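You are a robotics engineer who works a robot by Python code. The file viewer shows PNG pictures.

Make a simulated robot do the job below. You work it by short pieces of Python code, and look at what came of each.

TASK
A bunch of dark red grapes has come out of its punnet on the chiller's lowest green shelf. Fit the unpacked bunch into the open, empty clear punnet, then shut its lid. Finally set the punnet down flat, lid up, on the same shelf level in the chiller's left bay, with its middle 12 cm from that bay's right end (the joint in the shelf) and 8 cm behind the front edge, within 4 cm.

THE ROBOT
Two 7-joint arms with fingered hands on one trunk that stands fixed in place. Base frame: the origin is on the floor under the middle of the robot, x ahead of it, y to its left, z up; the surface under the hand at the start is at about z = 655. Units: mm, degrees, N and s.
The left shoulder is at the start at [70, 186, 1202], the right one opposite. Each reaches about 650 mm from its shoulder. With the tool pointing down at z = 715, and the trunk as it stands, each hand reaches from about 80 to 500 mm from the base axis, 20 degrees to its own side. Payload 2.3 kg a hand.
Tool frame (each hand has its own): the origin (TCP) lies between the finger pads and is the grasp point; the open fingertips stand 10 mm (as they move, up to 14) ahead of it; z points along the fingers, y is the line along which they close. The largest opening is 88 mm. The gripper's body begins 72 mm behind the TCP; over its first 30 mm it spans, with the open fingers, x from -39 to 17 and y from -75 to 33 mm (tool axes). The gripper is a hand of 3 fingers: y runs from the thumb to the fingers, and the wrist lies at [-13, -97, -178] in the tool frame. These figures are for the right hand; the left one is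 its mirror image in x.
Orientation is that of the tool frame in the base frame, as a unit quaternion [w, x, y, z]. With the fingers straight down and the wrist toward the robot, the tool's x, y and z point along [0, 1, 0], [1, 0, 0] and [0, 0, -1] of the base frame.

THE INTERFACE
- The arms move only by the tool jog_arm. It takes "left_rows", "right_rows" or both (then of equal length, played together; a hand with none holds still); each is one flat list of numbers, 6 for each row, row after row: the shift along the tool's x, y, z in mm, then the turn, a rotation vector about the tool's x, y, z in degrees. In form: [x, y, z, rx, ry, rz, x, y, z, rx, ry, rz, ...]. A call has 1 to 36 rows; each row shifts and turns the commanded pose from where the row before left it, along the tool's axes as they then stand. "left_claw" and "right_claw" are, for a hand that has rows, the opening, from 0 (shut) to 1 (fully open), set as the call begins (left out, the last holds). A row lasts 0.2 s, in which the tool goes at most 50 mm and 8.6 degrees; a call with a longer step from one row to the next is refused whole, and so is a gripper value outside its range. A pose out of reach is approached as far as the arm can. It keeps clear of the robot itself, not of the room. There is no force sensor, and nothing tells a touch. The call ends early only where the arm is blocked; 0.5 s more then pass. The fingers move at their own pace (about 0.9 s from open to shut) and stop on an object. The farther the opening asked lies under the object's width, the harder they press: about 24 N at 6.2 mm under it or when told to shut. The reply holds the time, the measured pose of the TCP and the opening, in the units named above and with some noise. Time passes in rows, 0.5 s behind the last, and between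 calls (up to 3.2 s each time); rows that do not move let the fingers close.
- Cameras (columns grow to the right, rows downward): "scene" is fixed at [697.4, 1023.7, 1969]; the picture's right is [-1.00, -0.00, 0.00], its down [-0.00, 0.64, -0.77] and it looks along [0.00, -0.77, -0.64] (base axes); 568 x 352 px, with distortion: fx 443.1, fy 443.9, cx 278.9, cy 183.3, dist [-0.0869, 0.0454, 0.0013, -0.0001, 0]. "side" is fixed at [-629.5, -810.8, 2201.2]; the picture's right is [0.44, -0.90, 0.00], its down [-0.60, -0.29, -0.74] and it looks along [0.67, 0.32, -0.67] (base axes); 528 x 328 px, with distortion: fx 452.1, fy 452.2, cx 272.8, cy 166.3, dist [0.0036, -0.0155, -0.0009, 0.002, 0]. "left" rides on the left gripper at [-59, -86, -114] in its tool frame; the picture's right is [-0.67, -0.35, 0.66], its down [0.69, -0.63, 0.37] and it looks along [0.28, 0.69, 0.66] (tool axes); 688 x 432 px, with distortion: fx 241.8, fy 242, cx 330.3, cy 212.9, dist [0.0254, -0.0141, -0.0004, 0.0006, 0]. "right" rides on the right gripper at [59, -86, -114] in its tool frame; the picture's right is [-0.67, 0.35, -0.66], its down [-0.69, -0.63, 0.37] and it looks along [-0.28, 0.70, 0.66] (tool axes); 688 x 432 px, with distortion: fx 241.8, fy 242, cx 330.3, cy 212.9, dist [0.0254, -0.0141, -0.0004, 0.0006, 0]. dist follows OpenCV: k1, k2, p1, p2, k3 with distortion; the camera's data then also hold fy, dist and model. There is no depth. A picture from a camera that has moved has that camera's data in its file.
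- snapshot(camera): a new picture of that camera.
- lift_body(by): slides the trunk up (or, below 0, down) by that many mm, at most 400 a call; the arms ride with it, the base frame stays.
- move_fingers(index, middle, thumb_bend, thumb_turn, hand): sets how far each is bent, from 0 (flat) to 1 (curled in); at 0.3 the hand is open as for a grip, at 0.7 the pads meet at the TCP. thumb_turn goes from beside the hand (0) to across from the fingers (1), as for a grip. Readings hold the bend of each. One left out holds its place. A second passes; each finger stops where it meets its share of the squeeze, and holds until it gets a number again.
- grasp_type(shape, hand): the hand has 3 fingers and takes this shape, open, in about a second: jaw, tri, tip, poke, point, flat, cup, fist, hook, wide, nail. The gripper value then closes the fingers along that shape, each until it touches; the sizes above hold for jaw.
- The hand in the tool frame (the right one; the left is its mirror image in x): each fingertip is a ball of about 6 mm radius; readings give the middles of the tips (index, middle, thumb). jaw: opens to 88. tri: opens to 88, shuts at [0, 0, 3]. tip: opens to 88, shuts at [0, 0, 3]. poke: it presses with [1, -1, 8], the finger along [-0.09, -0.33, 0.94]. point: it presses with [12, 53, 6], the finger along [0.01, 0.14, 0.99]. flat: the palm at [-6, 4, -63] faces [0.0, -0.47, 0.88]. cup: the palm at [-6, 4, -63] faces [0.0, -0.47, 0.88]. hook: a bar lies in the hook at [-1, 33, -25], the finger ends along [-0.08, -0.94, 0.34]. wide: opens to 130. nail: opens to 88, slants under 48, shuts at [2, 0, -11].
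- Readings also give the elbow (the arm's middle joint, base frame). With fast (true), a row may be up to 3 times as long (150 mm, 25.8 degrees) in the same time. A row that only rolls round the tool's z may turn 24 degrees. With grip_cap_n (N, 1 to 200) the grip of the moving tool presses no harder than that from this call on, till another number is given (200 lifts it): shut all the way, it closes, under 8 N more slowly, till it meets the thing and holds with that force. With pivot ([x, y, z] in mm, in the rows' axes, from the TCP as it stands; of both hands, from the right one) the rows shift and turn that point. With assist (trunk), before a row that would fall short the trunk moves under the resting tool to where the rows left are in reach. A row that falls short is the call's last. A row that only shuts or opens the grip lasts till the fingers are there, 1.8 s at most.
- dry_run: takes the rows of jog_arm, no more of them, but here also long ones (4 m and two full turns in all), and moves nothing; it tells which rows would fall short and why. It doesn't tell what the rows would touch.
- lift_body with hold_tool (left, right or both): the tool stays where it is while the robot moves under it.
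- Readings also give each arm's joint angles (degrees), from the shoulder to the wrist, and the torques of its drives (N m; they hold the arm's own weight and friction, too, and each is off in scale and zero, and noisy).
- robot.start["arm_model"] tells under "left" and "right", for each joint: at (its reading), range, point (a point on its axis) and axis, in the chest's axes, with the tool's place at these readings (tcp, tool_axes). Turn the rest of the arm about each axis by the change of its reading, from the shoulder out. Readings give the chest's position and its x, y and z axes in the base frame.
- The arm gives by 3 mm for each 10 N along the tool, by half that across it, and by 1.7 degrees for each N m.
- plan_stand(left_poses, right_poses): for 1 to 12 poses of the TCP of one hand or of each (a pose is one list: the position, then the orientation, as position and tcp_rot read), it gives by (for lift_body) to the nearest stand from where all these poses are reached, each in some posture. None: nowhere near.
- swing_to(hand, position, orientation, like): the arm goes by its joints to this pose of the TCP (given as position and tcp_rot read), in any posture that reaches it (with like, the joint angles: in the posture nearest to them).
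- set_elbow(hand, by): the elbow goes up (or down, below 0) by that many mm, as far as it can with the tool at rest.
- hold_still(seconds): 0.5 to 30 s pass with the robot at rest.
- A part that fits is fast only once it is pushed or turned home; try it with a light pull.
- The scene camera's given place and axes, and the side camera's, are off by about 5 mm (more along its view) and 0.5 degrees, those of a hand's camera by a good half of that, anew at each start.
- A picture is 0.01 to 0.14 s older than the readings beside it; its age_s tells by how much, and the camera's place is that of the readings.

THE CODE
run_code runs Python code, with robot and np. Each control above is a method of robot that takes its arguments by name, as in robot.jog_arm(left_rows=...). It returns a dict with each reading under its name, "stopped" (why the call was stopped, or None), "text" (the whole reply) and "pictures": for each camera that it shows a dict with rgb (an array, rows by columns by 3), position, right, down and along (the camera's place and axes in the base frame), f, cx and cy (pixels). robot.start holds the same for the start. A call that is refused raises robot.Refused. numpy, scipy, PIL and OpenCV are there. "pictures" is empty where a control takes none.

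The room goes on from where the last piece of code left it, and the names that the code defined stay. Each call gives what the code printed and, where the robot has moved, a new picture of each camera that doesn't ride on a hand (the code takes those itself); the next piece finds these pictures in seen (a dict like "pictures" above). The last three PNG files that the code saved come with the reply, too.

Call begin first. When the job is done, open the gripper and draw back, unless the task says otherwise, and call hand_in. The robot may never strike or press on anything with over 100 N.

Request:
begin()

```text
The code runs in /workdir/runs/start0.
t: 0.0
left_position: [415.9, -35.6, 1211.1]
left_tcp_rot: [0.0, 0.707, 0.707, -0.001]
left_gripper_width: 87.8
left_shape: jaw
left_bend: [0.3, 0.3, 0.3, 0.97]
left_fingertips: [[-5.0, 49.5, 1.5], [9.2, 50.4, 3.2], [0.5, -50.1, 0.8]]
left_joint angles: [139.4, 2.3, 73.8, 78.3, 105.7, 77.5, -107.4]
left_joint torques: [5.64, 1.68, 1.93, -1.9, -0.29, -0.11, 0.01]
left_elbow: [224.7, 171.8, 1373.1]
right_position: [161.6, -456.3, 1247.7]
right_tcp_rot: [0.0, 0.707, 0.707, -0.001]
right_gripper_width: 87.7
right_shape: jaw
right_bend: [0.3, 0.3, 0.3, 0.97]
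right_fingertips: [[5.2, 49.7, 1.5], [-9.7, 49.7, 3.0], [-0.5, -49.9, 1.0]]
right_joint angles: [159.5, 15.7, -112.6, 83.8, -120.4, 104.1, 70.3]
right_joint torques: [1.18, -3.65, -1.02, -1.64, 0.35, 0.2, 0.03]
right_elbow: [136.8, -268.9, 1405.0]
trunk travel left (down, up): [-760.0, 80.0]
chest position: [4.0, -4.0, 1202.0]
chest axes: [[1.0, 0.0, -0.0031], [0.0, 1.0, 0.0029], [0.0031, -0.0029, 1.0]]
at 0 s; pictures: scene, side
```

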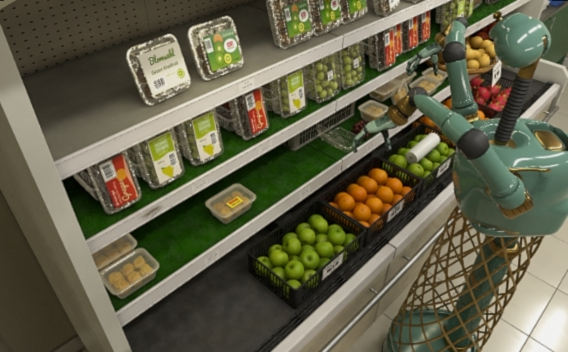

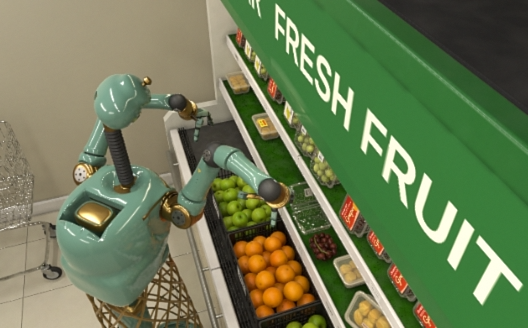

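```python
import json
from PIL import Image
s=robot.start
print({k:(v if k!='pictures' else list(v)) for k,v in s.items() if k!='text'})
def save(p,name,scale=1,crop=None):
    im=Image.fromarray(p['rgb'])
    if crop: im=im.crop(crop)
    if scale!=1: im=im.resize((int(im.width*scale),int(im.height*scale)),Image.LANCZOS)
    im.save(name)
L=robot.snapshot(camera='left'); R=robot.snapshot(camera='right')
print(L.keys()); print({k:v for k,v in L['pictures']['left'].items() if k!='rgb'})
save(L['pictures']['left'],'l.png',2); save(R['pictures']['right'],'r.png',2)
save(s['pictures']['scene'],'sc.png',3)
```

```text
{'stopped': None, 't': 0.0, 'left_position': [415.9, -35.6, 1211.1], 'left_tcp_rot': [0.0, 0.707, 0.707, -0.001], 'left_gripper_width': 87.8, 'left_shape': 'jaw', 'left_bend': [0.3, 0.3, 0.3, 0.97], 'left_fingertips': [[-5.0, 49.5, 1.5], [9.2, 50.4, 3.2], [0.5, -50.1, 0.8]], 'left_joint angles': [139.4, 2.3, 73.8, 78.3, 105.7, 77.5, -107.4], 'left_joint torques': [5.64, 1.68, 1.93, -1.9, -0.29, -0.11, 0.01], 'left_elbow': [224.7, 171.8, 1373.1], 'right_position': [161.6, -456.3, 1247.7], 'right_tcp_rot': [0.0, 0.707, 0.707, -0.001], 'right_gripper_width': 87.7, 'right_shape': 'jaw', 'right_bend': [0.3, 0.3, 0.3, 0.97], 'right_fingertips': [[5.2, 49.7, 1.5], [-9.7, 49.7, 3.0], [-0.5, -49.9, 1.0]], 'right_joint angles': [159.5, 15.7, -112.6, 83.8, -120.4, 104.1, 70.3], 'right_joint torques': [1.18, -3.65, -1.02, -1.64, 0.35, 0.2, 0.03], 'right_elbow': [136.8, -268.9, 1405.0], 'trunk travel left (down, up)': [-760.0, 80.0], 'chest position': [4.0, -4.0, 1202.0], 'chest axes': [[1.0, 0.0, -0.0031], [0.0, 1.0, 0.0029], [0.0031, -0.0029, 1.0]], 'pictures': ['scene', 'right', 'left', 'side'], 'arm_model': {'left': {'at': [139.43, 2.28, 73.78, 78.26, 105.65, 77.46, -107.36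], 'range': [[-66.0, 170.0], [-23.0, 147.0], [-147.0, 147.0], [2.0, 144.0], [-164.0, 164.0], [-115.0, 115.0], [-172.0, 172.0]], 'point': [[66.3, 135.7, -0.5], [66.3, 189.4, -0.6], [110.7, 192.3, 51.6], [219.9, 176.9, 170.0], [258.0, 119.4, 188.5], [310.3, -14.3, 189.8], [343.6, -14.5, 146.0]], 'axis': [[0.0, -1.0, 0.0029], [-0.7616, 0.0019, 0.648], [-0.6475, -0.042, -0.7609], [0.7241, 0.2772, -0.6315], [-0.3643, 0.9312, -0.0089], [0.7592, 0.3025, 0.5762], [-0.6055, 0.0038, 0.7958]], 'slides': [False, False, False, False, False, False, False], 'tcp': [408.1, -27.9, 12.5], 'tool_axes': [[-0.0011, 1.0, -0.0056], [1.0, 0.0011, 0.0046], [0.0046, -0.0056, -1.0]]}, 'right': {'at': [159.48, 15.67, -112.55, 83.8, -120.44, 104.08, 70.29], 'range': [[-66.0, 170.0], [-23.0, 147.0], [-147.0, 147.0], [2.0, 144.0], [-164.0, 164.0], [-115.0, 115.0], [-172.0, 172.0]], 'point': [[66.3, -128.7, 0.3], [66.3, -182.5, 0.5], [89.3, -200.8, 62.5], [132.6, -264.2, 204.9], [113.8, -329.8, 225.9], [55.3, -460.9, 225.9], [88.6, -461.2, 182.1]], 'axis': [[0.0, -1.0, 0.0029], [0.9376, -0.001, -0.3476], [0.3347, -0.2676, 0.9035], [0.8299, -0.3705, -0.4171], [-0.4077, -0.9131, 0.0], [0.7488, -0.3343, 0.5723], [0.606, -0.0041, -0.7954]], 'slides': [False, False, False, False, False, False, False], 'tcp': [153.1, -449.2, 48.5], 'tool_axes': [[0.0, 1.0, -0.0052], [1.0, 0.0, 0.0053], [0.0053, -0.0052, -1.0]]}}}
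dict_keys(['stopped', 'text', 'taken', 'pictures'])
{'position': array([ 329.4,  -95. , 1325.3]), 'right': array([-0.3475, -0.6715, -0.6544]), 'down': array([-0.6315,  0.6835, -0.3661]), 'along': array([ 0.6931,  0.286 , -0.6616]), 'f': 241.8, 'cx': 330.3, 'cy': 212.9, 'fy': 242.0, 'dist': array([ 0.0254, -0.0141, -0.0004,  0.0006,  0.    ]), 'model': 'radial', 'age_s': 0.121}
at 0 s; pictures: l.png, r.png, sc.png
```

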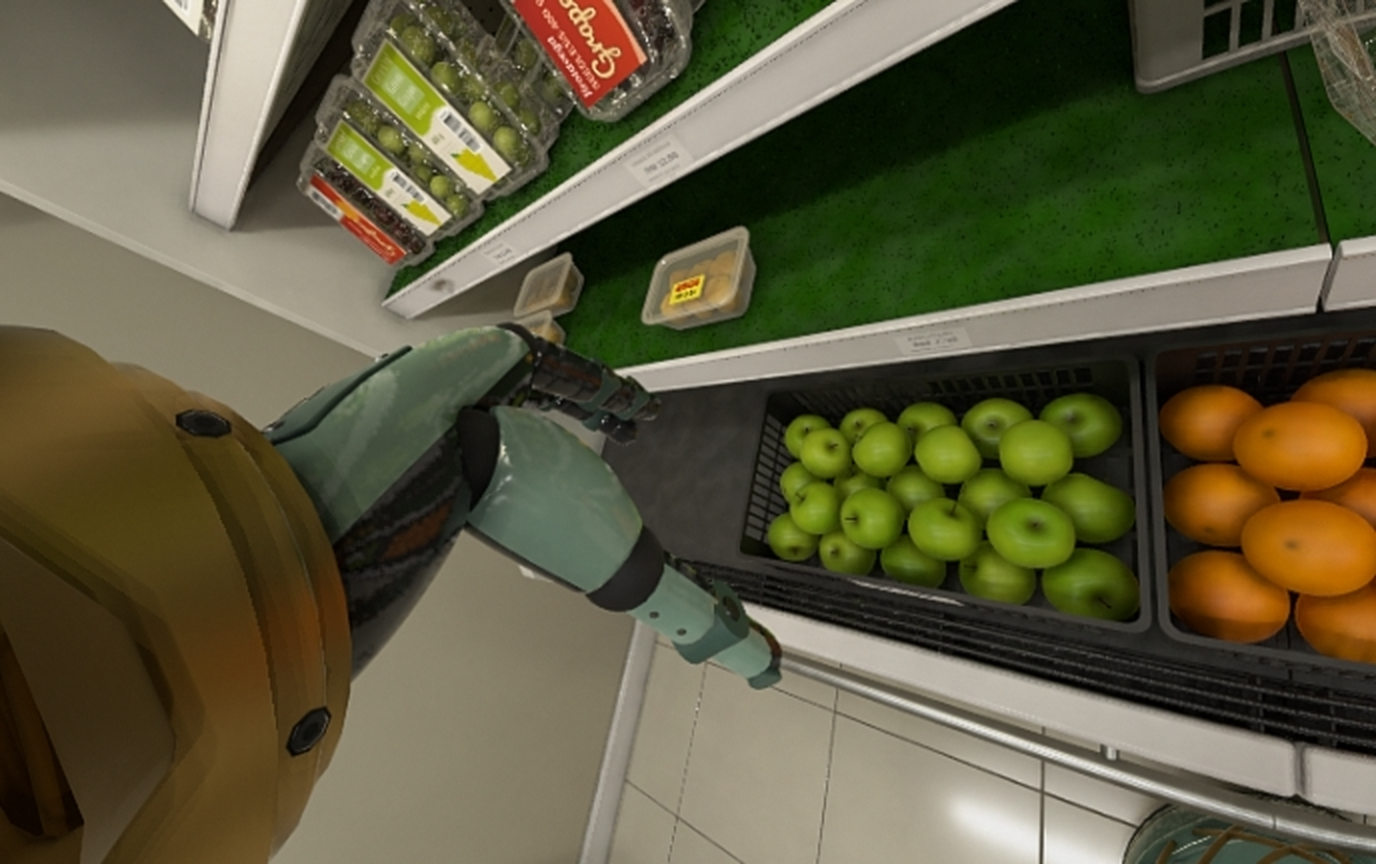

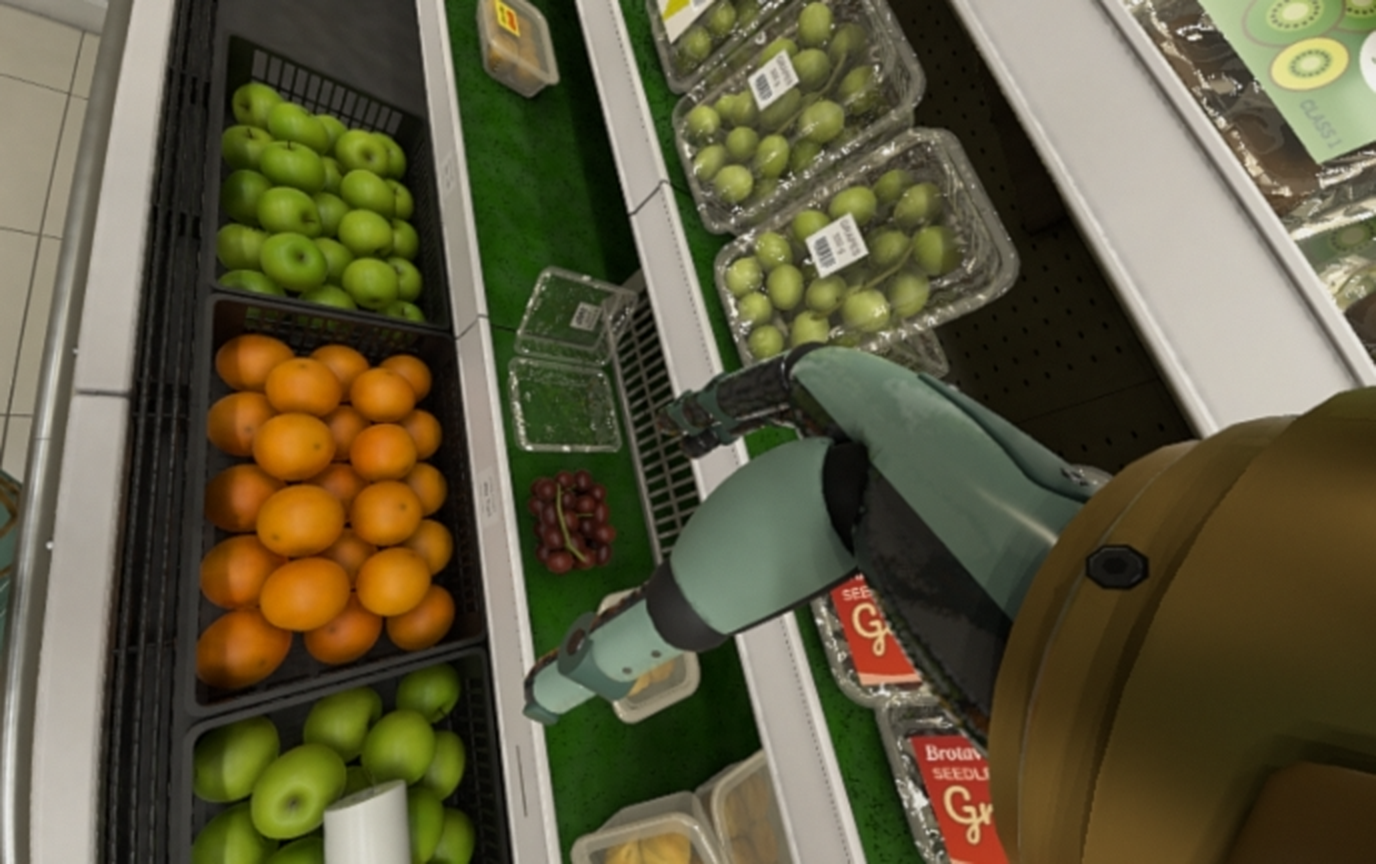

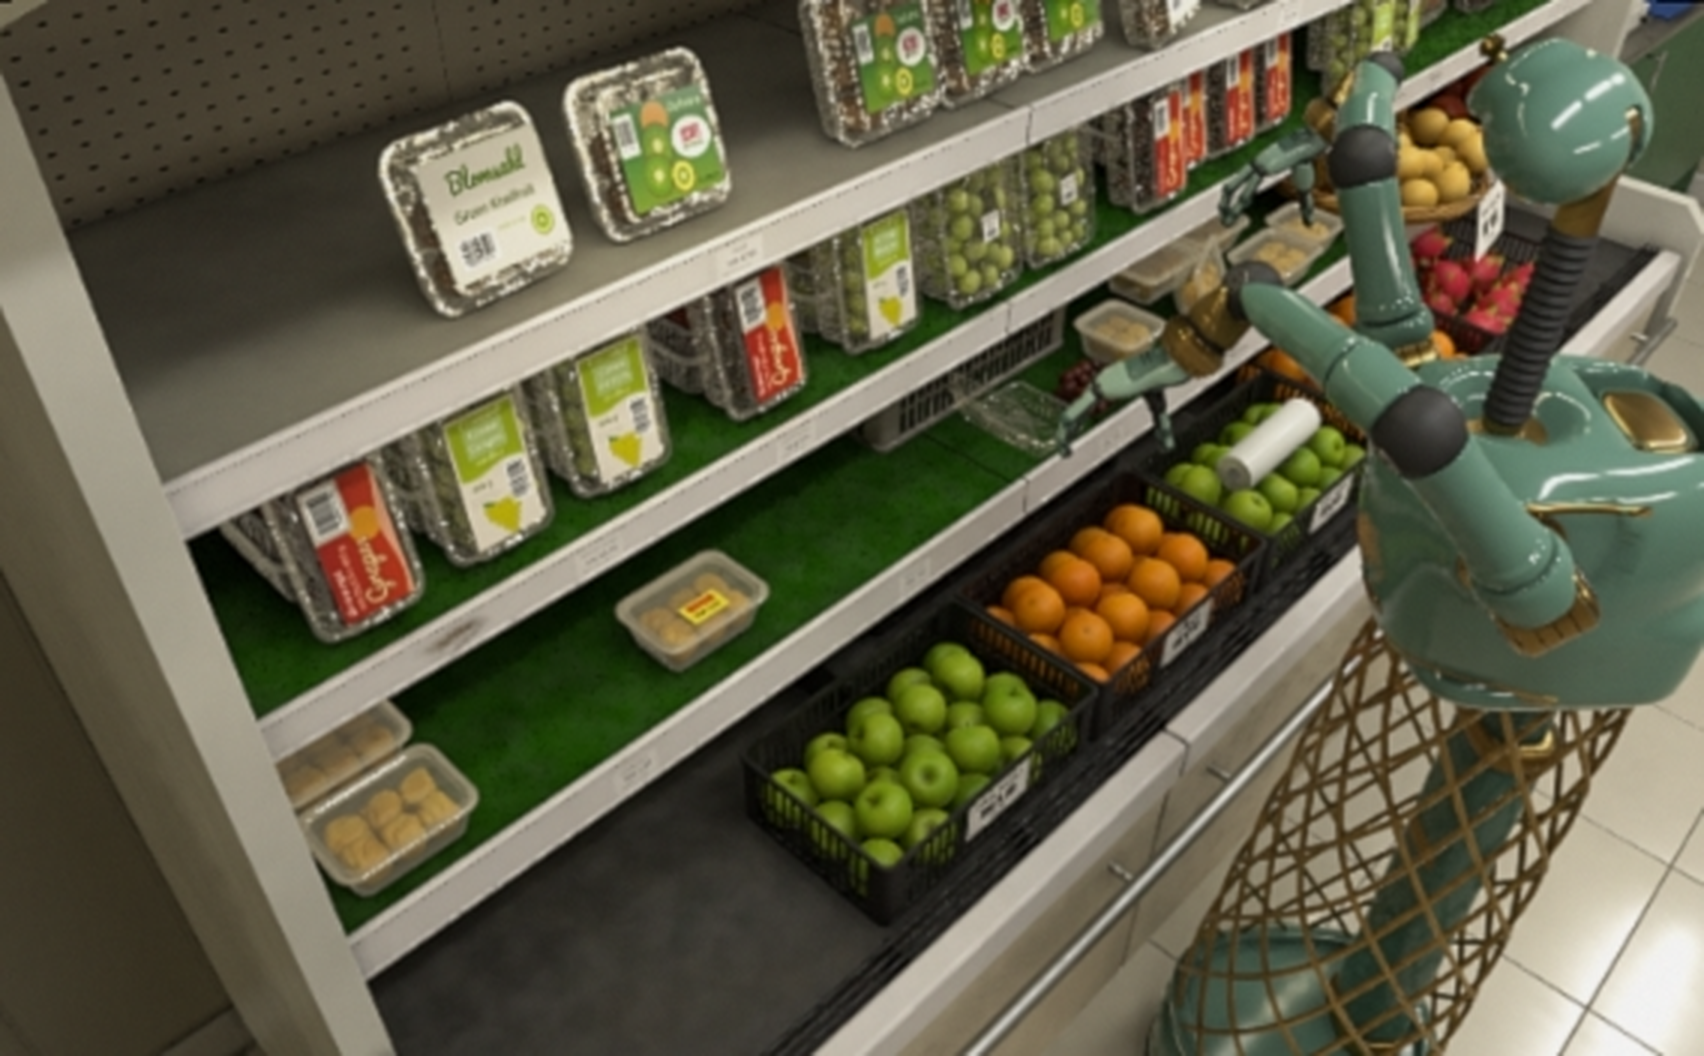

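```python
import cv2
from scipy.spatial.transform import Rotation as Rot
def Kof(p): return np.array([[p['f'],0,p['cx']],[0,p.get('fy',p['f']),p['cy']],[0,0,1.]])
def Rof(p): return np.array([p['right'],p['down'],p['along']],float)
def ray(p,uv):
    x=cv2.undistortPoints(np.array([[uv]],float),Kof(p),np.array(p.get('dist',np.zeros(5)),float))[0,0]
    d=Rof(p).T@np.array([x[0],x[1],1]); return np.array(p['position'],float),d/np.linalg.norm(d)
def proj(p,P):
    P=np.atleast_2d(np.array(P,float)); Q=(P-p['position'])@Rof(p).T
    uv,_=cv2.projectPoints(Q,np.zeros(3),np.zeros(3),Kof(p),np.array(p.get('dist',np.zeros(5)),float)); return uv[:,0]
def tri(*obs):
    A=np.zeros((3,3));b=np.zeros(3);rs=[]
    for p,uv in obs:
        o,d=ray(p,uv);M=np.eye(3)-np.outer(d,d);A+=M;b+=M@o;rs.append((o,M))
    X=np.linalg.solve(A,b); return X.round(1),[round(float(np.linalg.norm(M@(X-o))),1) for o,M in rs]
def onz(p,uv,z):
    o,d=ray(p,uv); return (o+d*(z-o[2])/d[2]).round(1)
from PIL import ImageDraw
def zoom(p,name,crop,scale,grid=20,gain=1.0,marks=None,gamma=1.0):
    a=p['rgb'].astype(float)/255; a=np.clip((a**gamma)*gain,0,1)
    im=Image.fromarray((a*255).astype('uint8')).crop(crop); im=im.resize((int(im.width*scale),int(im.height*scale)),Image.BICUBIC)
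    d=ImageDraw.Draw(im)
    if grid:
        for x in range((crop[0]//grid+1)*grid,crop[2],grid):
            X=(x+0.5-crop[0])*scale; d.line([X,0,X,8],fill='yellow'); d.text((X+2,8),str(x),fill='yellow')
        for y in range((crop[1]//grid+1)*grid,crop[3],grid):
            Y=(y+0.5-crop[1])*scale; d.line([0,Y,8,Y],fill='yellow'); d.text((10,Y-4),str(y),fill='yellow')
        for x in range((crop[0]//grid+1)*grid,crop[2],grid):
            for y in range((crop[1]//grid+1)*grid,crop[3],grid):
                X=(x+0.5-crop[0])*scale;Y=(y+0.5-crop[1])*scale; d.ellipse([X-1,Y-1,X+1,Y+1],fill='cyan')
    if marks is not None:
        for u,v in marks:
            X=(u+0.5-crop[0])*scale;Y=(v+0.5-crop[1])*scale; d.ellipse([X-3,Y-3,X+3,Y+3],outline='red')
    im.save(name)
L0=L['pictures']['left'];R0=R['pictures']['right'];SC0=s['pictures']['scene'];SD0=s['pictures']['side']
zoom(R0,'a.png',(200,100,400,320),6,gamma=.8)
zoom(SD0,'b.png',(240,140,400,310),7,gamma=.8)
zoom(SC0,'c.png',(270,80,420,190),9,gamma=.8)
```

```text
at 0 s; pictures: a.png, b.png, c.png
```

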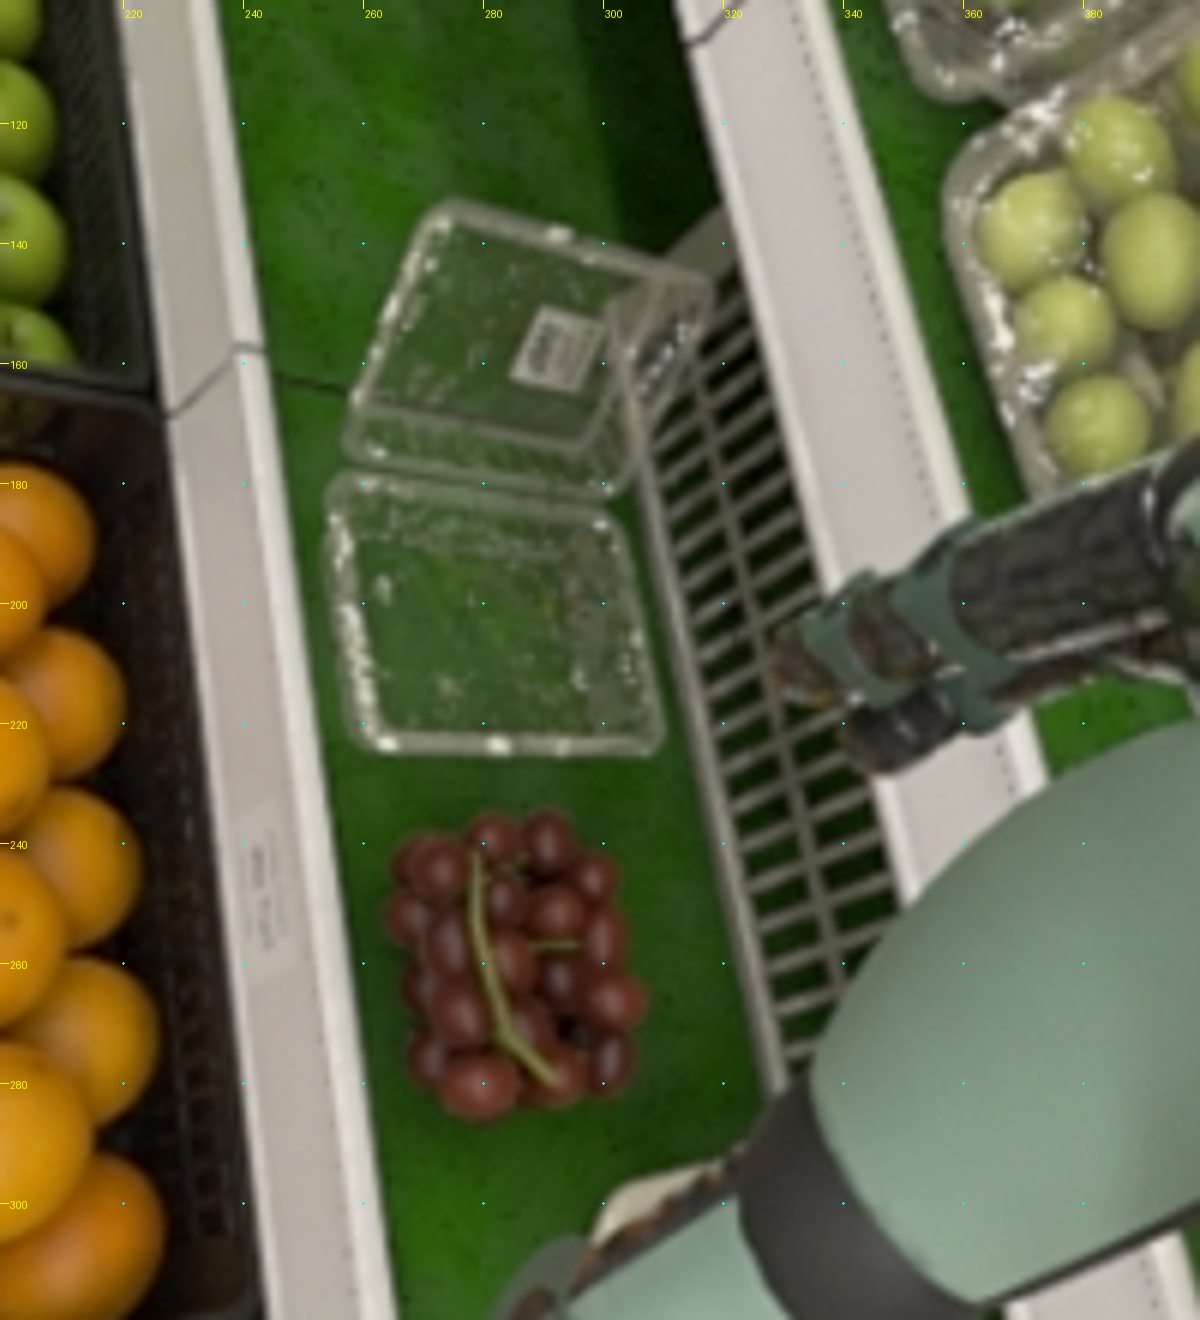

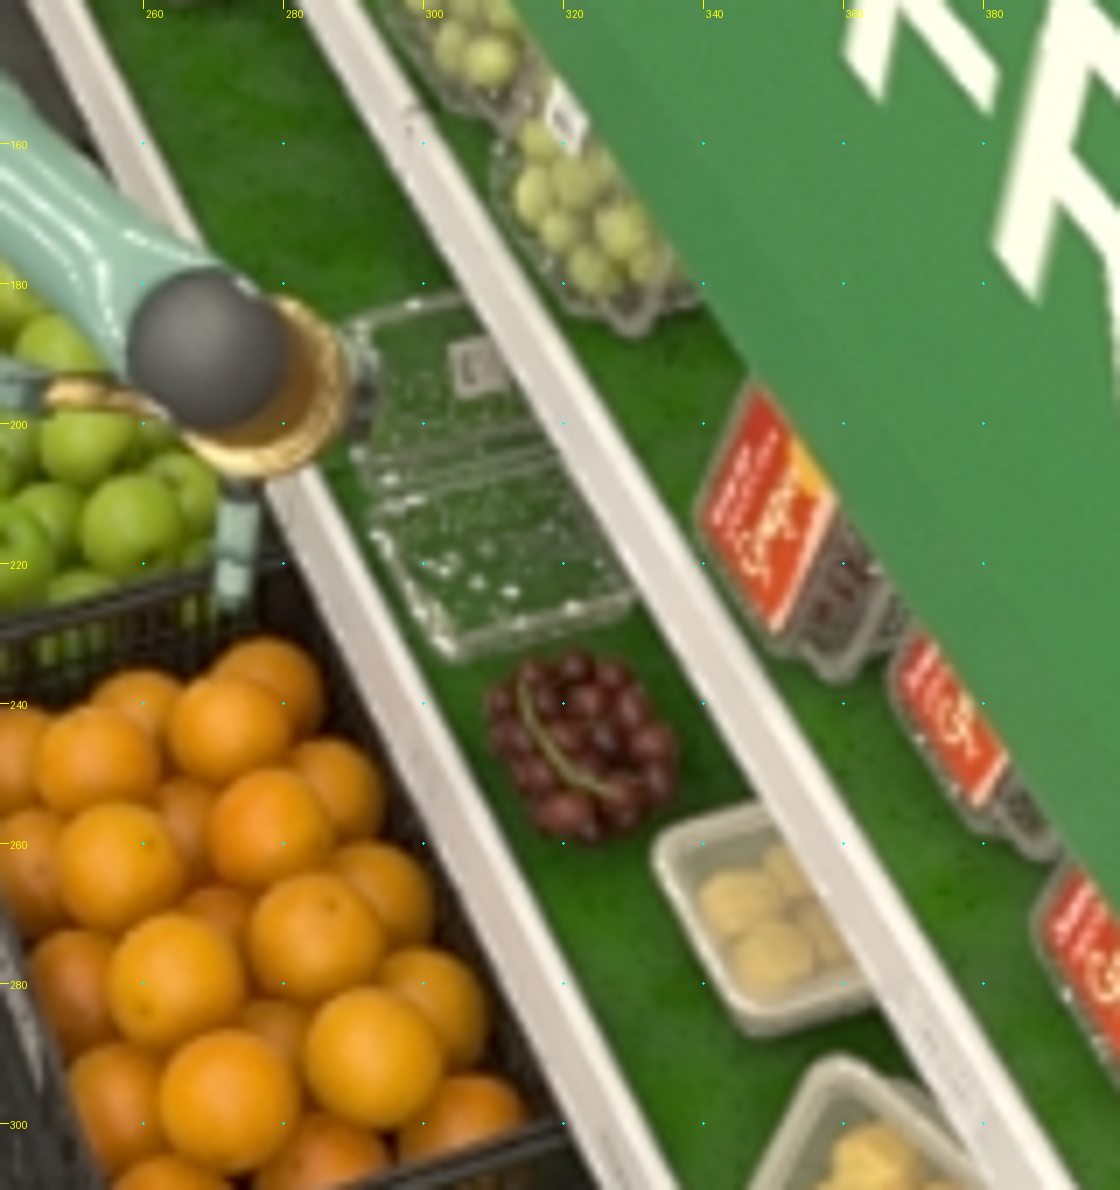

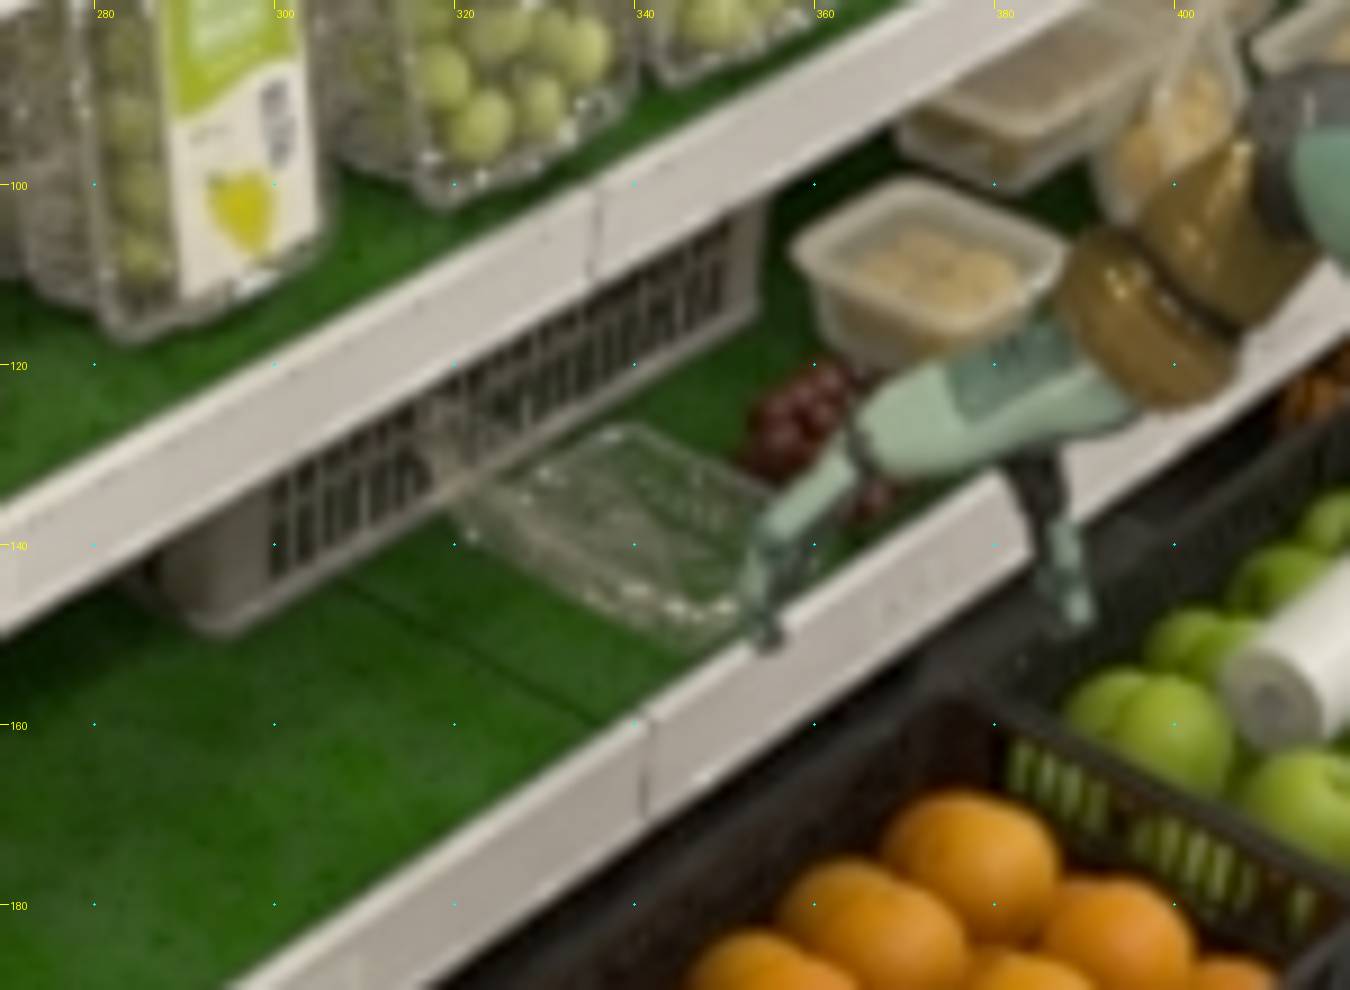

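```python
zoom(L0,'a.png',(540,0,688,180),6,gamma=.8)
print('joint top front low', tri((R0,(239,157.3)),(SC0,(341.3,159.5)),(L0,(666,127))))
print('joint bottom front low', tri((R0,(227,169)),(SC0,(341,170.5)),(L0,(659.5,156))))
print('joint top front up', tri((R0,(331,90)),(SC0,(335.7,100.5)),(SD0,(298,155))))
print('joint bottom front up', tri((R0,(314,107)),(SC0,(335,110))))
print('stem end',tri((R0,(291.5,279.5)),(SD0,(326.5,252.5))))
print('stem start',tri((R0,(278.5,242)),(SD0,(314,236))))
print('stem bend',tri((R0,(283,271.5)),(SD0,(321,250))))
print('punnet FR',tri((R0,(261,224)),(SD0,(304,233))))
print('lid F tip',tri((R0,(274,133.5)),(SD0,(289,185))))
print('label',tri((R0,(291.5,157.5)),(SD0,(308,191.5))))
print('punnet BR',tri((R0,(309,224)),(SC0,(339.5,127))))
print('crate corner',tri((L0,(573,45)),(SC0,(294,150))))
```

```text
joint top front low (array([ 449.7, -337.2,  936.3]), [9.1, 12.2, 3.5])
joint bottom front low (array([ 444.8, -333.7,  884.3]), [9.6, 13.8, 4.7])
joint top front up (array([ 490.9, -372.7, 1173.5]), [5.9, 9.5, 5.6])
joint bottom front up (array([ 490.7, -376.3, 1131.4]), [9.7, 9.7])
stem end (array([ 290.2, -565.5,  964.6]), [1.8, 1.8])
stem start (array([ 331.9, -502.2,  969.1]), [3.7, 3.7])
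stem bend (array([ 294. , -544.1,  960.9]), [2.4, 2.4])
punnet FR (array([ 352.4, -458.1,  941.3]), [2.4, 2.4])
lid F tip (array([ 458.4, -351.2, 1040.6]), [3.0, 3.0])
label (array([ 510.2, -407.3,  985.1]), [2.6, 2.6])
punnet BR (array([ 440.2, -547.3,  949.7]), [8.8, 8.8])
crate corner (array([ 636.3, -429.9,  916.7]), [6.2, 6.2])
at 0 s; pictures: a.png
```

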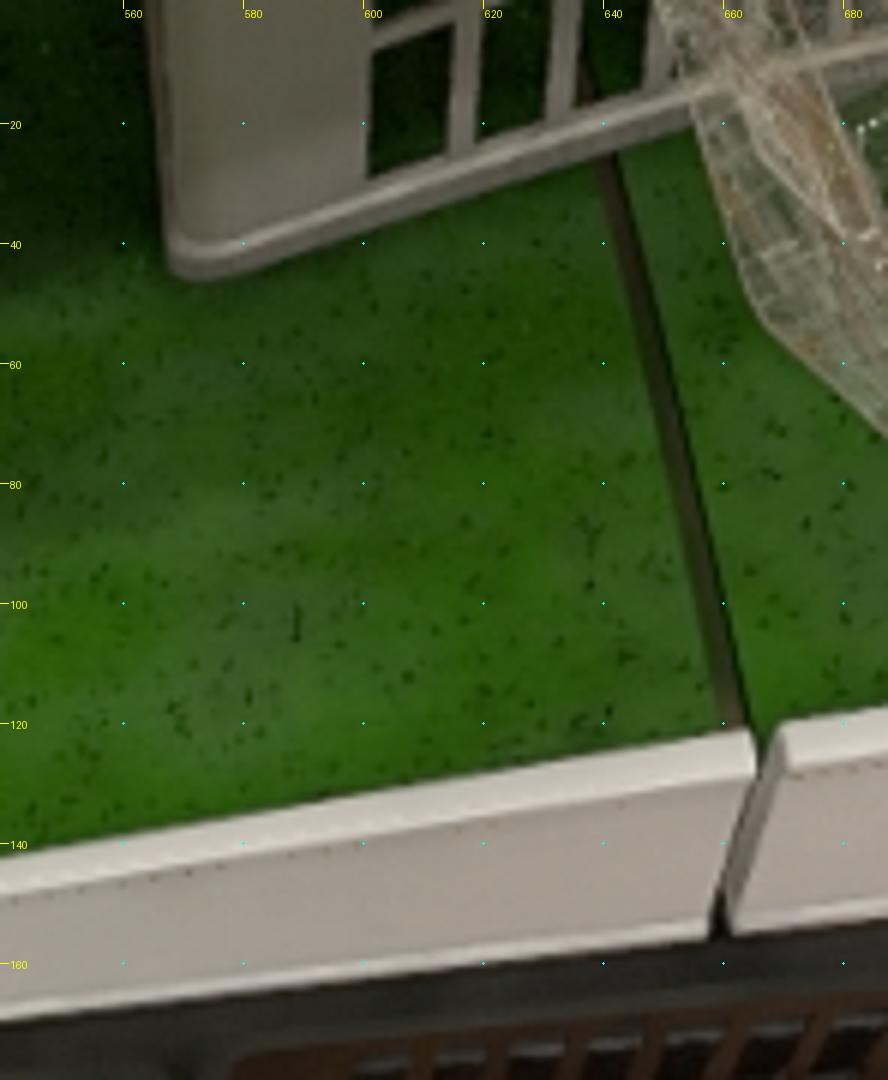

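```python
for z in (925,935):
    a=onz(L0,(666,127),z);b=onz(L0,(305,187),z); print(a,b,np.degrees(np.arctan2(*(b-a)[[1,0]])))
    a=onz(R0,(239,157.3),z);b=onz(R0,(260,320),z); print(a,b,np.degrees(np.arctan2(*(a-b)[[1,0]])))
    a=onz(SC0,(341.3,159.5),z);b=onz(SC0,(117,314),z); print(a,b,np.degrees(np.arctan2(*(b-a)[[1,0]])))
print('joint tri LR', tri((R0,(239,157.3)),(L0,(667.5,128))), tri((R0,(227,169)),(L0,(659.5,156))))
print(R0['position'],L0['position'])
```

```text
[ 449.4 -342.9  925. ] [905.3 109.6 925. ] 44.785551804621186
[ 449.7 -330.8  925. ] [ 211.4 -566.5  925. ] 44.68572250482629
[ 454.9 -365.3  925. ] [1143.3  337.8  925. ] 45.605258087692164
[ 446.4 -336.7  935. ] [890.9 104.5 935. ] 44.786524559695934
[ 441.1 -332.3  935. ] [ 208.2 -562.7  935. ] 44.69083086867147
[ 457.3 -352.   935. ] [1139.   344.3  935. ] 45.607029812598995
joint tri LR (array([ 442.3, -333.5,  936.5]), [2.2, 2.2]) (array([ 437.8, -330. ,  884.5]), [2.7, 2.7])
[  75.1 -398.2 1362.3] [ 329.4  -95.  1325.3]
at 0 s; pictures: none, as the robot has not moved
```

```python
ang=np.radians(-45.25)
RS=np.array([[np.cos(ang),-np.sin(ang),0],[np.sin(ang),np.cos(ang),0],[0,0,1]]) # shelf->base
OS=np.array([442.3,-333.5,0.])
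def toS(P): return ((np.array(P,float)-OS)@RS).round(1)
def toB(P): return np.array(P,float)@RS.T+OS
def q2R(q): return Rot.from_quat([q[1],q[2],q[3],q[0]]).as_matrix()
def R2q(R):
    q=Rot.from_matrix(R).as_quat(); return [float(q[3]),float(q[0]),float(q[1]),float(q[2])]
for n,P in dict(upTop=[490.9,-372.7,1173.5],upBot=[490.7,-376.3,1131.4],stemend=[290.2,-565.5,964.6],stemstart=[331.9,-502.2,969.1],pFR=[352.4,-458.1,941.3],lidF=[458.4,-351.2,1040.6],pBR=[440.2,-547.3,949.7],crate=[636.3,-429.9,916.7],R=s['right_position'],L=s['left_position'],Re=s['right_elbow'],Rsh=[70,-186,1202],Lsh=[70,186,1202]).items(): print(n,toS(P))
def ortho(p,z,xr,yr,sc=3):
    # top-down picture: up = +Xs, right = -Ys
    xs=np.arange(xr[1],xr[0],-1/sc); ys=np.arange(yr[1],yr[0],-1/sc)
    X,Y=np.meshgrid(xs,ys,indexing='ij'); P=toB(np.stack([X,Y,np.full_like(X,z)],-1).reshape(-1,3))
    Q=(P-p['position'])@Rof(p).T; x=Q[:,0]/Q[:,2];y=Q[:,1]/Q[:,2];r2=x*x+y*y;k1,k2,p1,p2,k3=p['dist']
    f=1+k1*r2+k2*r2*r2; u=(x*f+2*p1*x*y+p2*(r2+2*x*x))*p['f']+p['cx']; v=(y*f+p1*(r2+2*y*y)+2*p2*x*y)*p['fy']+p['cy']
    u[(Q[:,2]<=0)|(r2>3.5)]=-10
    im=cv2.remap(p['rgb'],u.reshape(X.shape).astype('f4'),v.reshape(X.shape).astype('f4'),cv2.INTER_CUBIC)
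    im=Image.fromarray((255*(im/255.)**0.8).astype('uint8')); d=ImageDraw.Draw(im)
    for x in range(int(np.ceil(xr[0]/20))*20,xr[1],20):
        d.text((2,(xr[1]-x)*sc-5),str(x),fill='yellow')
        for y in range(int(np.ceil(yr[0]/20))*20,yr[1],20):
            a,b=(yr[1]-y)*sc,(xr[1]-x)*sc; d.ellipse([a-1,b-1,a+1,b+1],fill='cyan')
    for y in range(int(np.ceil(yr[0]/20))*20,yr[1],20): d.text(((yr[1]-y)*sc-8,2),str(y),fill='yellow')
    return im
ortho(R0,945,(-40,240),(-440,60)).save('a.png')
print(robot.dry_run(right_rows=[0,0,10,0,0,0]))
```

```text
upTop [  62.1    6.9 1173.5]
upBot [  64.5    4.2 1131.4]
stemend [  57.7 -271.4  964.6]
stemstart [  42.1 -197.2  969.1]
pFR [  25.2 -151.6  941.3]
lidF [ 2.3900e+01 -1.0000e+00  1.0406e+03]
pBR [ 150.4 -152.   949.7]
crate [205.   69.9 916.7]
R [-110.4 -285.8 1247.7]
L [-230.2  191.  1211.1]
Re [-261.  -171.5 1405. ]
Rsh [-366.9 -160.6 1202. ]
Lsh [-631.   101.3 1202. ]
{'stopped': None, 'text': 'every row is in reach\nright fingertips at the last pose, as now bent (base frame): [[208.0, -450.0, 1236.0], [209.0, -464.0, 1235.0], [109.0, -455.0, 1237.0]]', 'every row is in reach': '', 'right fingertips at the last pose, as now bent (base frame)': [[208.0, -450.0, 1236.0], [209.0, -464.0, 1235.0], [109.0, -455.0, 1237.0]], 'pictures': {}}
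at 0 s; pictures: scene, side, a.png
```

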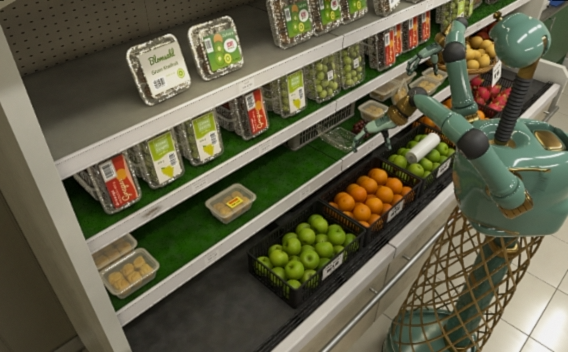

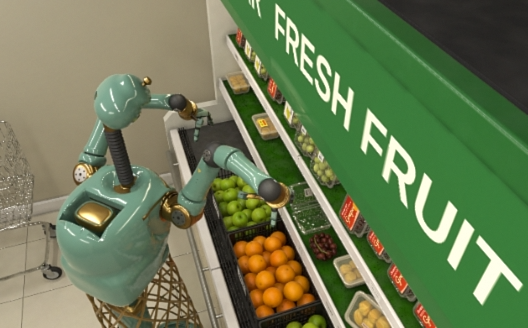

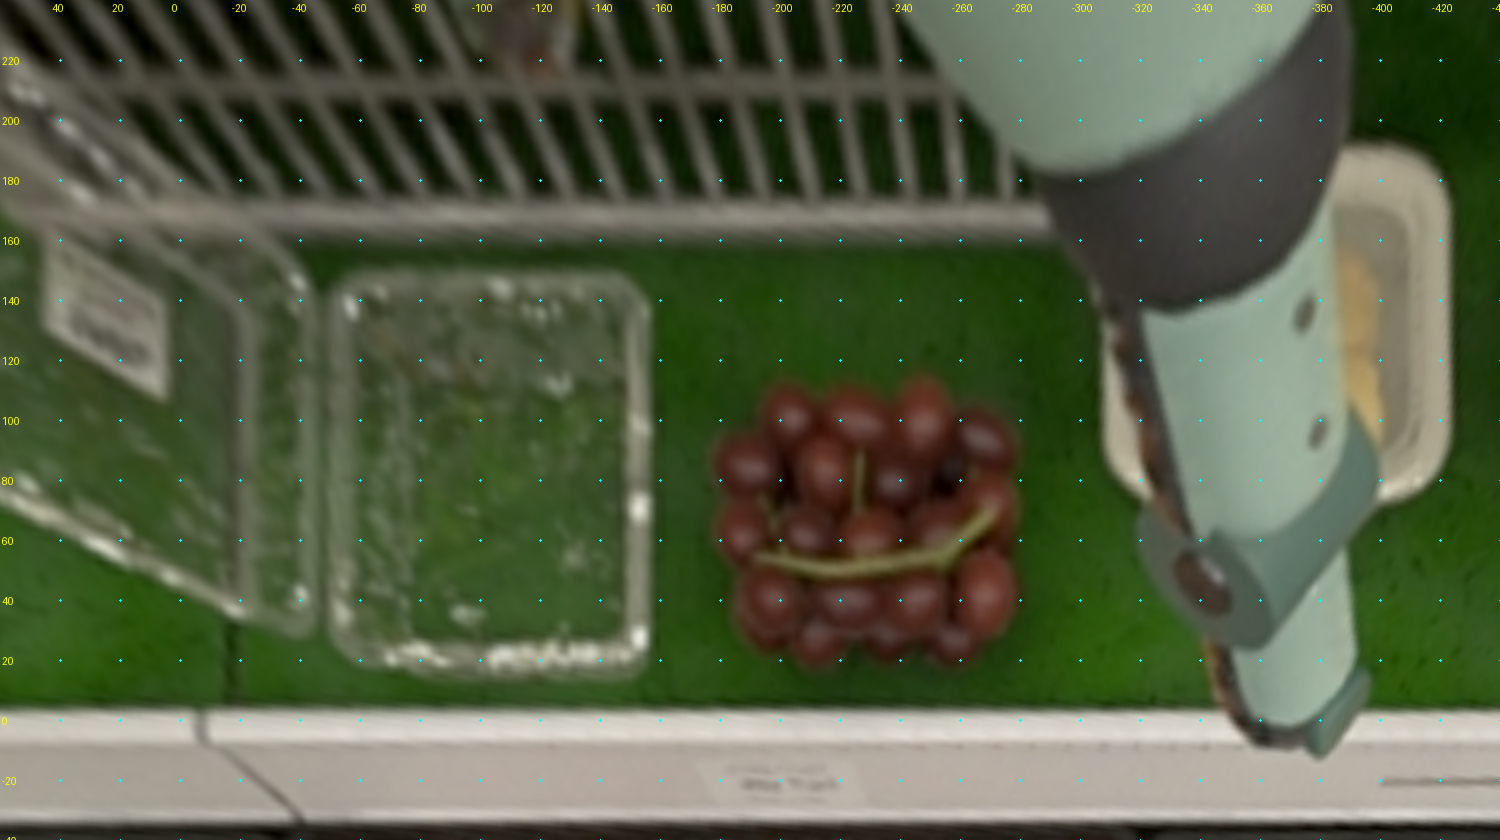

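```python
R_down=np.array([[0,1,0],[1,0,0],[0,0,-1.]])
def ori(yaw=0,pitch=0,roll=0,spin=0):
    # shelf frame; pitch>0 tips fingers toward +Xs ; roll>0 tips fingers toward +Ys ; spin about tool z
    return (Rot.from_euler('z',yaw,degrees=True)*Rot.from_euler('x',roll,degrees=True)*Rot.from_euler('y',-pitch,degrees=True)).as_matrix()@R_down@Rot.from_euler('z',spin,degrees=True).as_matrix()
state=dict(s)
def upd(r):
    for k,v in r.items():
        if k not in('pictures','text'): state[k]=v
    return r
def pose(h='right'):
    return (np.array(state[h+'_position'])-OS)@RS, RS.T@q2R(state[h+'_tcp_rot'])
def mkrows(p0,R0_,wps,step=30,astep=6):
    rows=[];p=np.array(p0,float);Rc=R0_
    for (p1,R1) in wps:
        p1=np.array(p1,float); R1=Rc if R1 is None else R1
        rv=Rot.from_matrix(Rc.T@R1).as_rotvec()
        n=max(1,int(np.ceil(max(np.linalg.norm(p1-p)/step,np.degrees(np.linalg.norm(rv))/astep))))
        dp=(p1-p)/n; dR=Rot.from_rotvec(rv/n).as_matrix()
        for i in range(n):
            rows.append(list(Rc.T@dp)+list(np.degrees(rv/n))); Rc=Rc@dR
        p=p1
    return rows
def flat(rows): return [round(float(x),3) for r in rows for x in r]
def show(h='right'):
    p,Rm=pose(h)
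    print(h,'t',state['t'],'pos',p.round(1),'z',Rm[:,2].round(3),'y',Rm[:,1].round(3),'w',state[h+'_gripper_width'],'elbow',toS(state[h+'_elbow']),'wrist',(p+Rm@[-13 if h=='right' else 13,-97,-178]).round(0),'q',state[h+'_joint angles'],'chest z',state['chest position'][2],'stopped',state['stopped'])
def dry(wps,h='right',step=30,astep=6):
    p,Rm=pose(h); rows=mkrows(p,Rm,wps,step,astep)
    if len(rows)>36: rows=mkrows(p,Rm,wps,100,20)
    print(robot.dry_run(**{h+'_rows':flat(rows)})['text'])
def go(wps,h='right',step=30,astep=6,claw=None,quiet=False,**kw):
    p,Rm=pose(h); rows=mkrows(p,Rm,wps,step,astep)
    for i in range(0,len(rows),36):
        a={h+'_rows':flat(rows[i:i+36])}
        if claw is not None: a[h+'_claw']=claw
        r=upd(robot.jog_arm(**a,**kw))
        if r['stopped']: print('STOP',r['text']); break
    if not quiet: show(h)
    return r
def snap(c='right'): return robot.snapshot(camera=c)['pictures'][c]
wp=[((-110,-240,1200),ori(25,0)),((-70,-200,1050),ori(0,0))]
dry(wp)
```

```text
every row is in reach
right fingertips at the last pose, as now bent (base frame): [[287.0, -454.0, 1048.0], [278.0, -465.0, 1047.0], [214.0, -387.0, 1049.0]]
at 0 s; pictures: scene, side
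```

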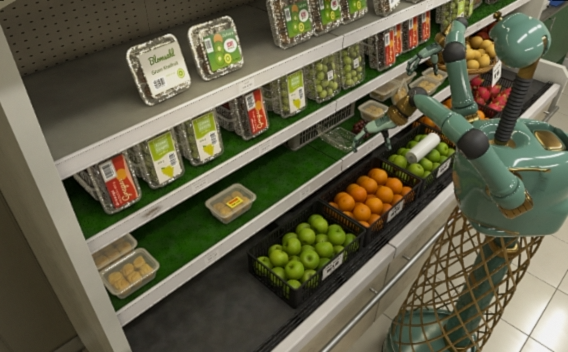

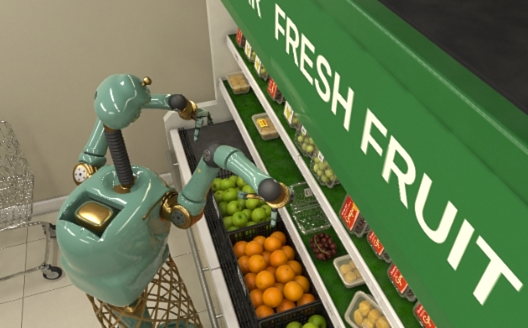

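```python
go([((-110,-260,1200),ori(25,0)),((-70,-260,1050),ori(0,0))])
R1=snap(); save(R1,'a.png',2)
```

```text
right t 2.6 pos [ -73.7 -260.6 1048. ] z [-0.001  0.003 -1.   ] y [ 1.    -0.003 -0.001] w 87.6 elbow [-191.6  -93.6 1338.8] wrist [-171. -274. 1226.] q [129.2, 13.5, -86.1, 131.2, -71.4, 64.3, 67.6] chest z 1203.0 stopped None
at 3 s; pictures: scene, side, a.png
```

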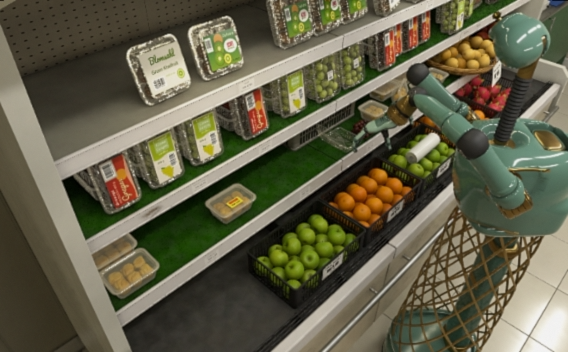

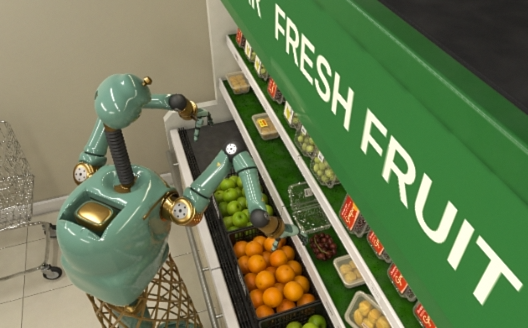

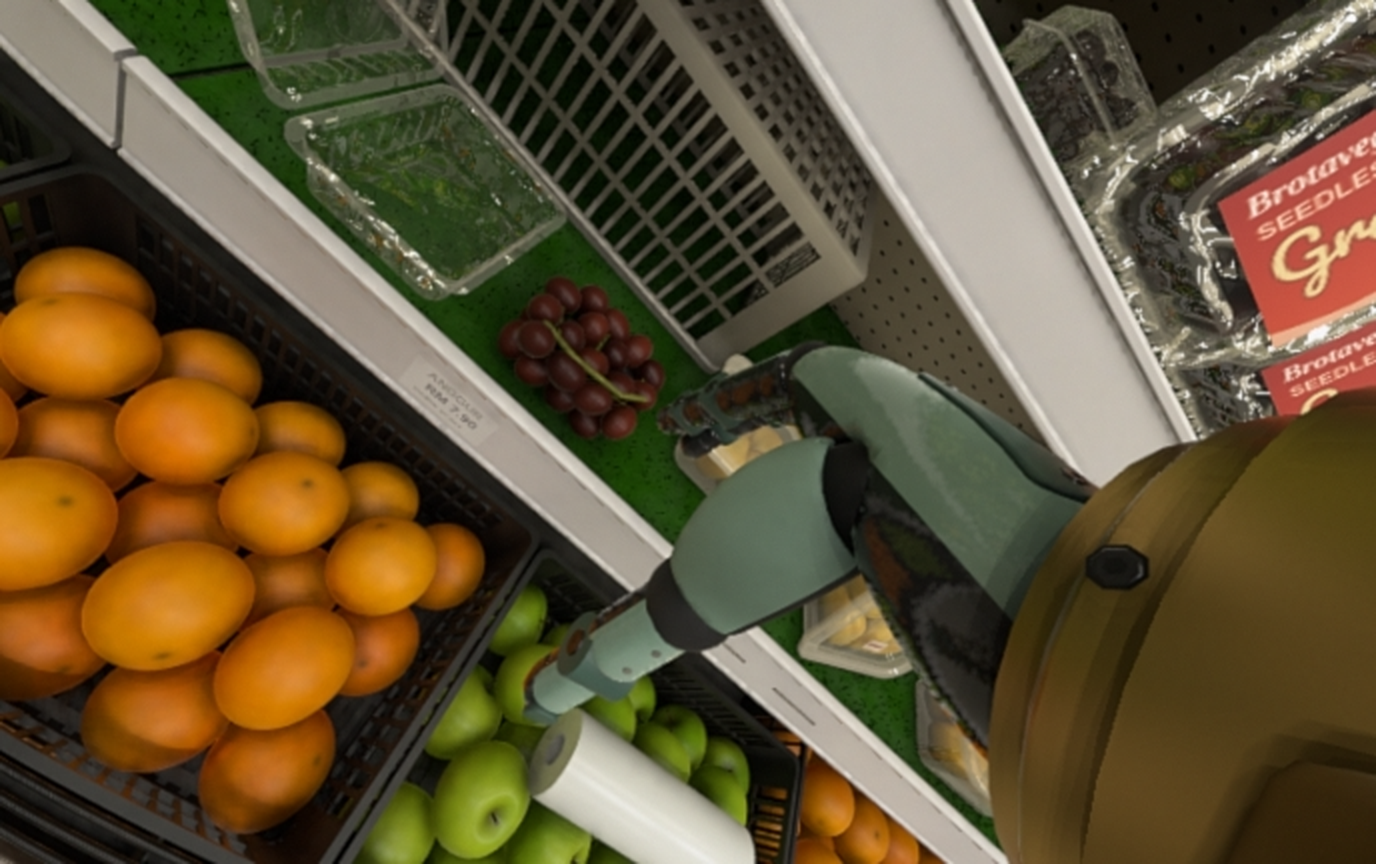

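```python
go([((-10,-270,1005),ori(0,0))]); R2=snap()
go([((-10,-150,1005),ori(0,0))]); R3=snap()
go([((-70,-60,1005),ori(0,0))]); R4=snap()
save(R2,'a.png',2);save(R3,'b.png',2);save(R4,'c.png',2)
```

```text
right t 4.3 pos [  -8.2 -269.9 1005.5] z [-0.001  0.003 -1.   ] y [ 1.    -0.001 -0.001] w 87.6 elbow [-161.2 -111.8 1301.3] wrist [-105. -283. 1184.] q [121.4, 23.3, -73.9, 112.0, -64.7, 56.3, 74.0] chest z 1202.9 stopped None
right t 5.6 pos [ -13.8 -151.5 1005.9] z [ 0.    -0.004 -1.   ] y [1.    0.005 0.   ] w 87.6 elbow [-215.6  -24.7 1309.3] wrist [-111. -164. 1184.] q [120.7, -1.7, -61.4, 122.6, -56.4, 45.0, 83.5] chest z 1201.8 stopped None
right t 7.7 pos [ -68.3  -57.2 1005.2] z [ 0.001 -0.003 -1.   ] y [1.    0.001 0.001] w 87.6 elbow [-270.   -31.9 1367.3] wrist [-166.  -70. 1183.] q [141.0, -8.2, -29.1, 133.3, -13.4, 19.7, 47.0] chest z 1201.4 stopped None
at 8 s; pictures: scene, side, a.png, b.png, c.png
```

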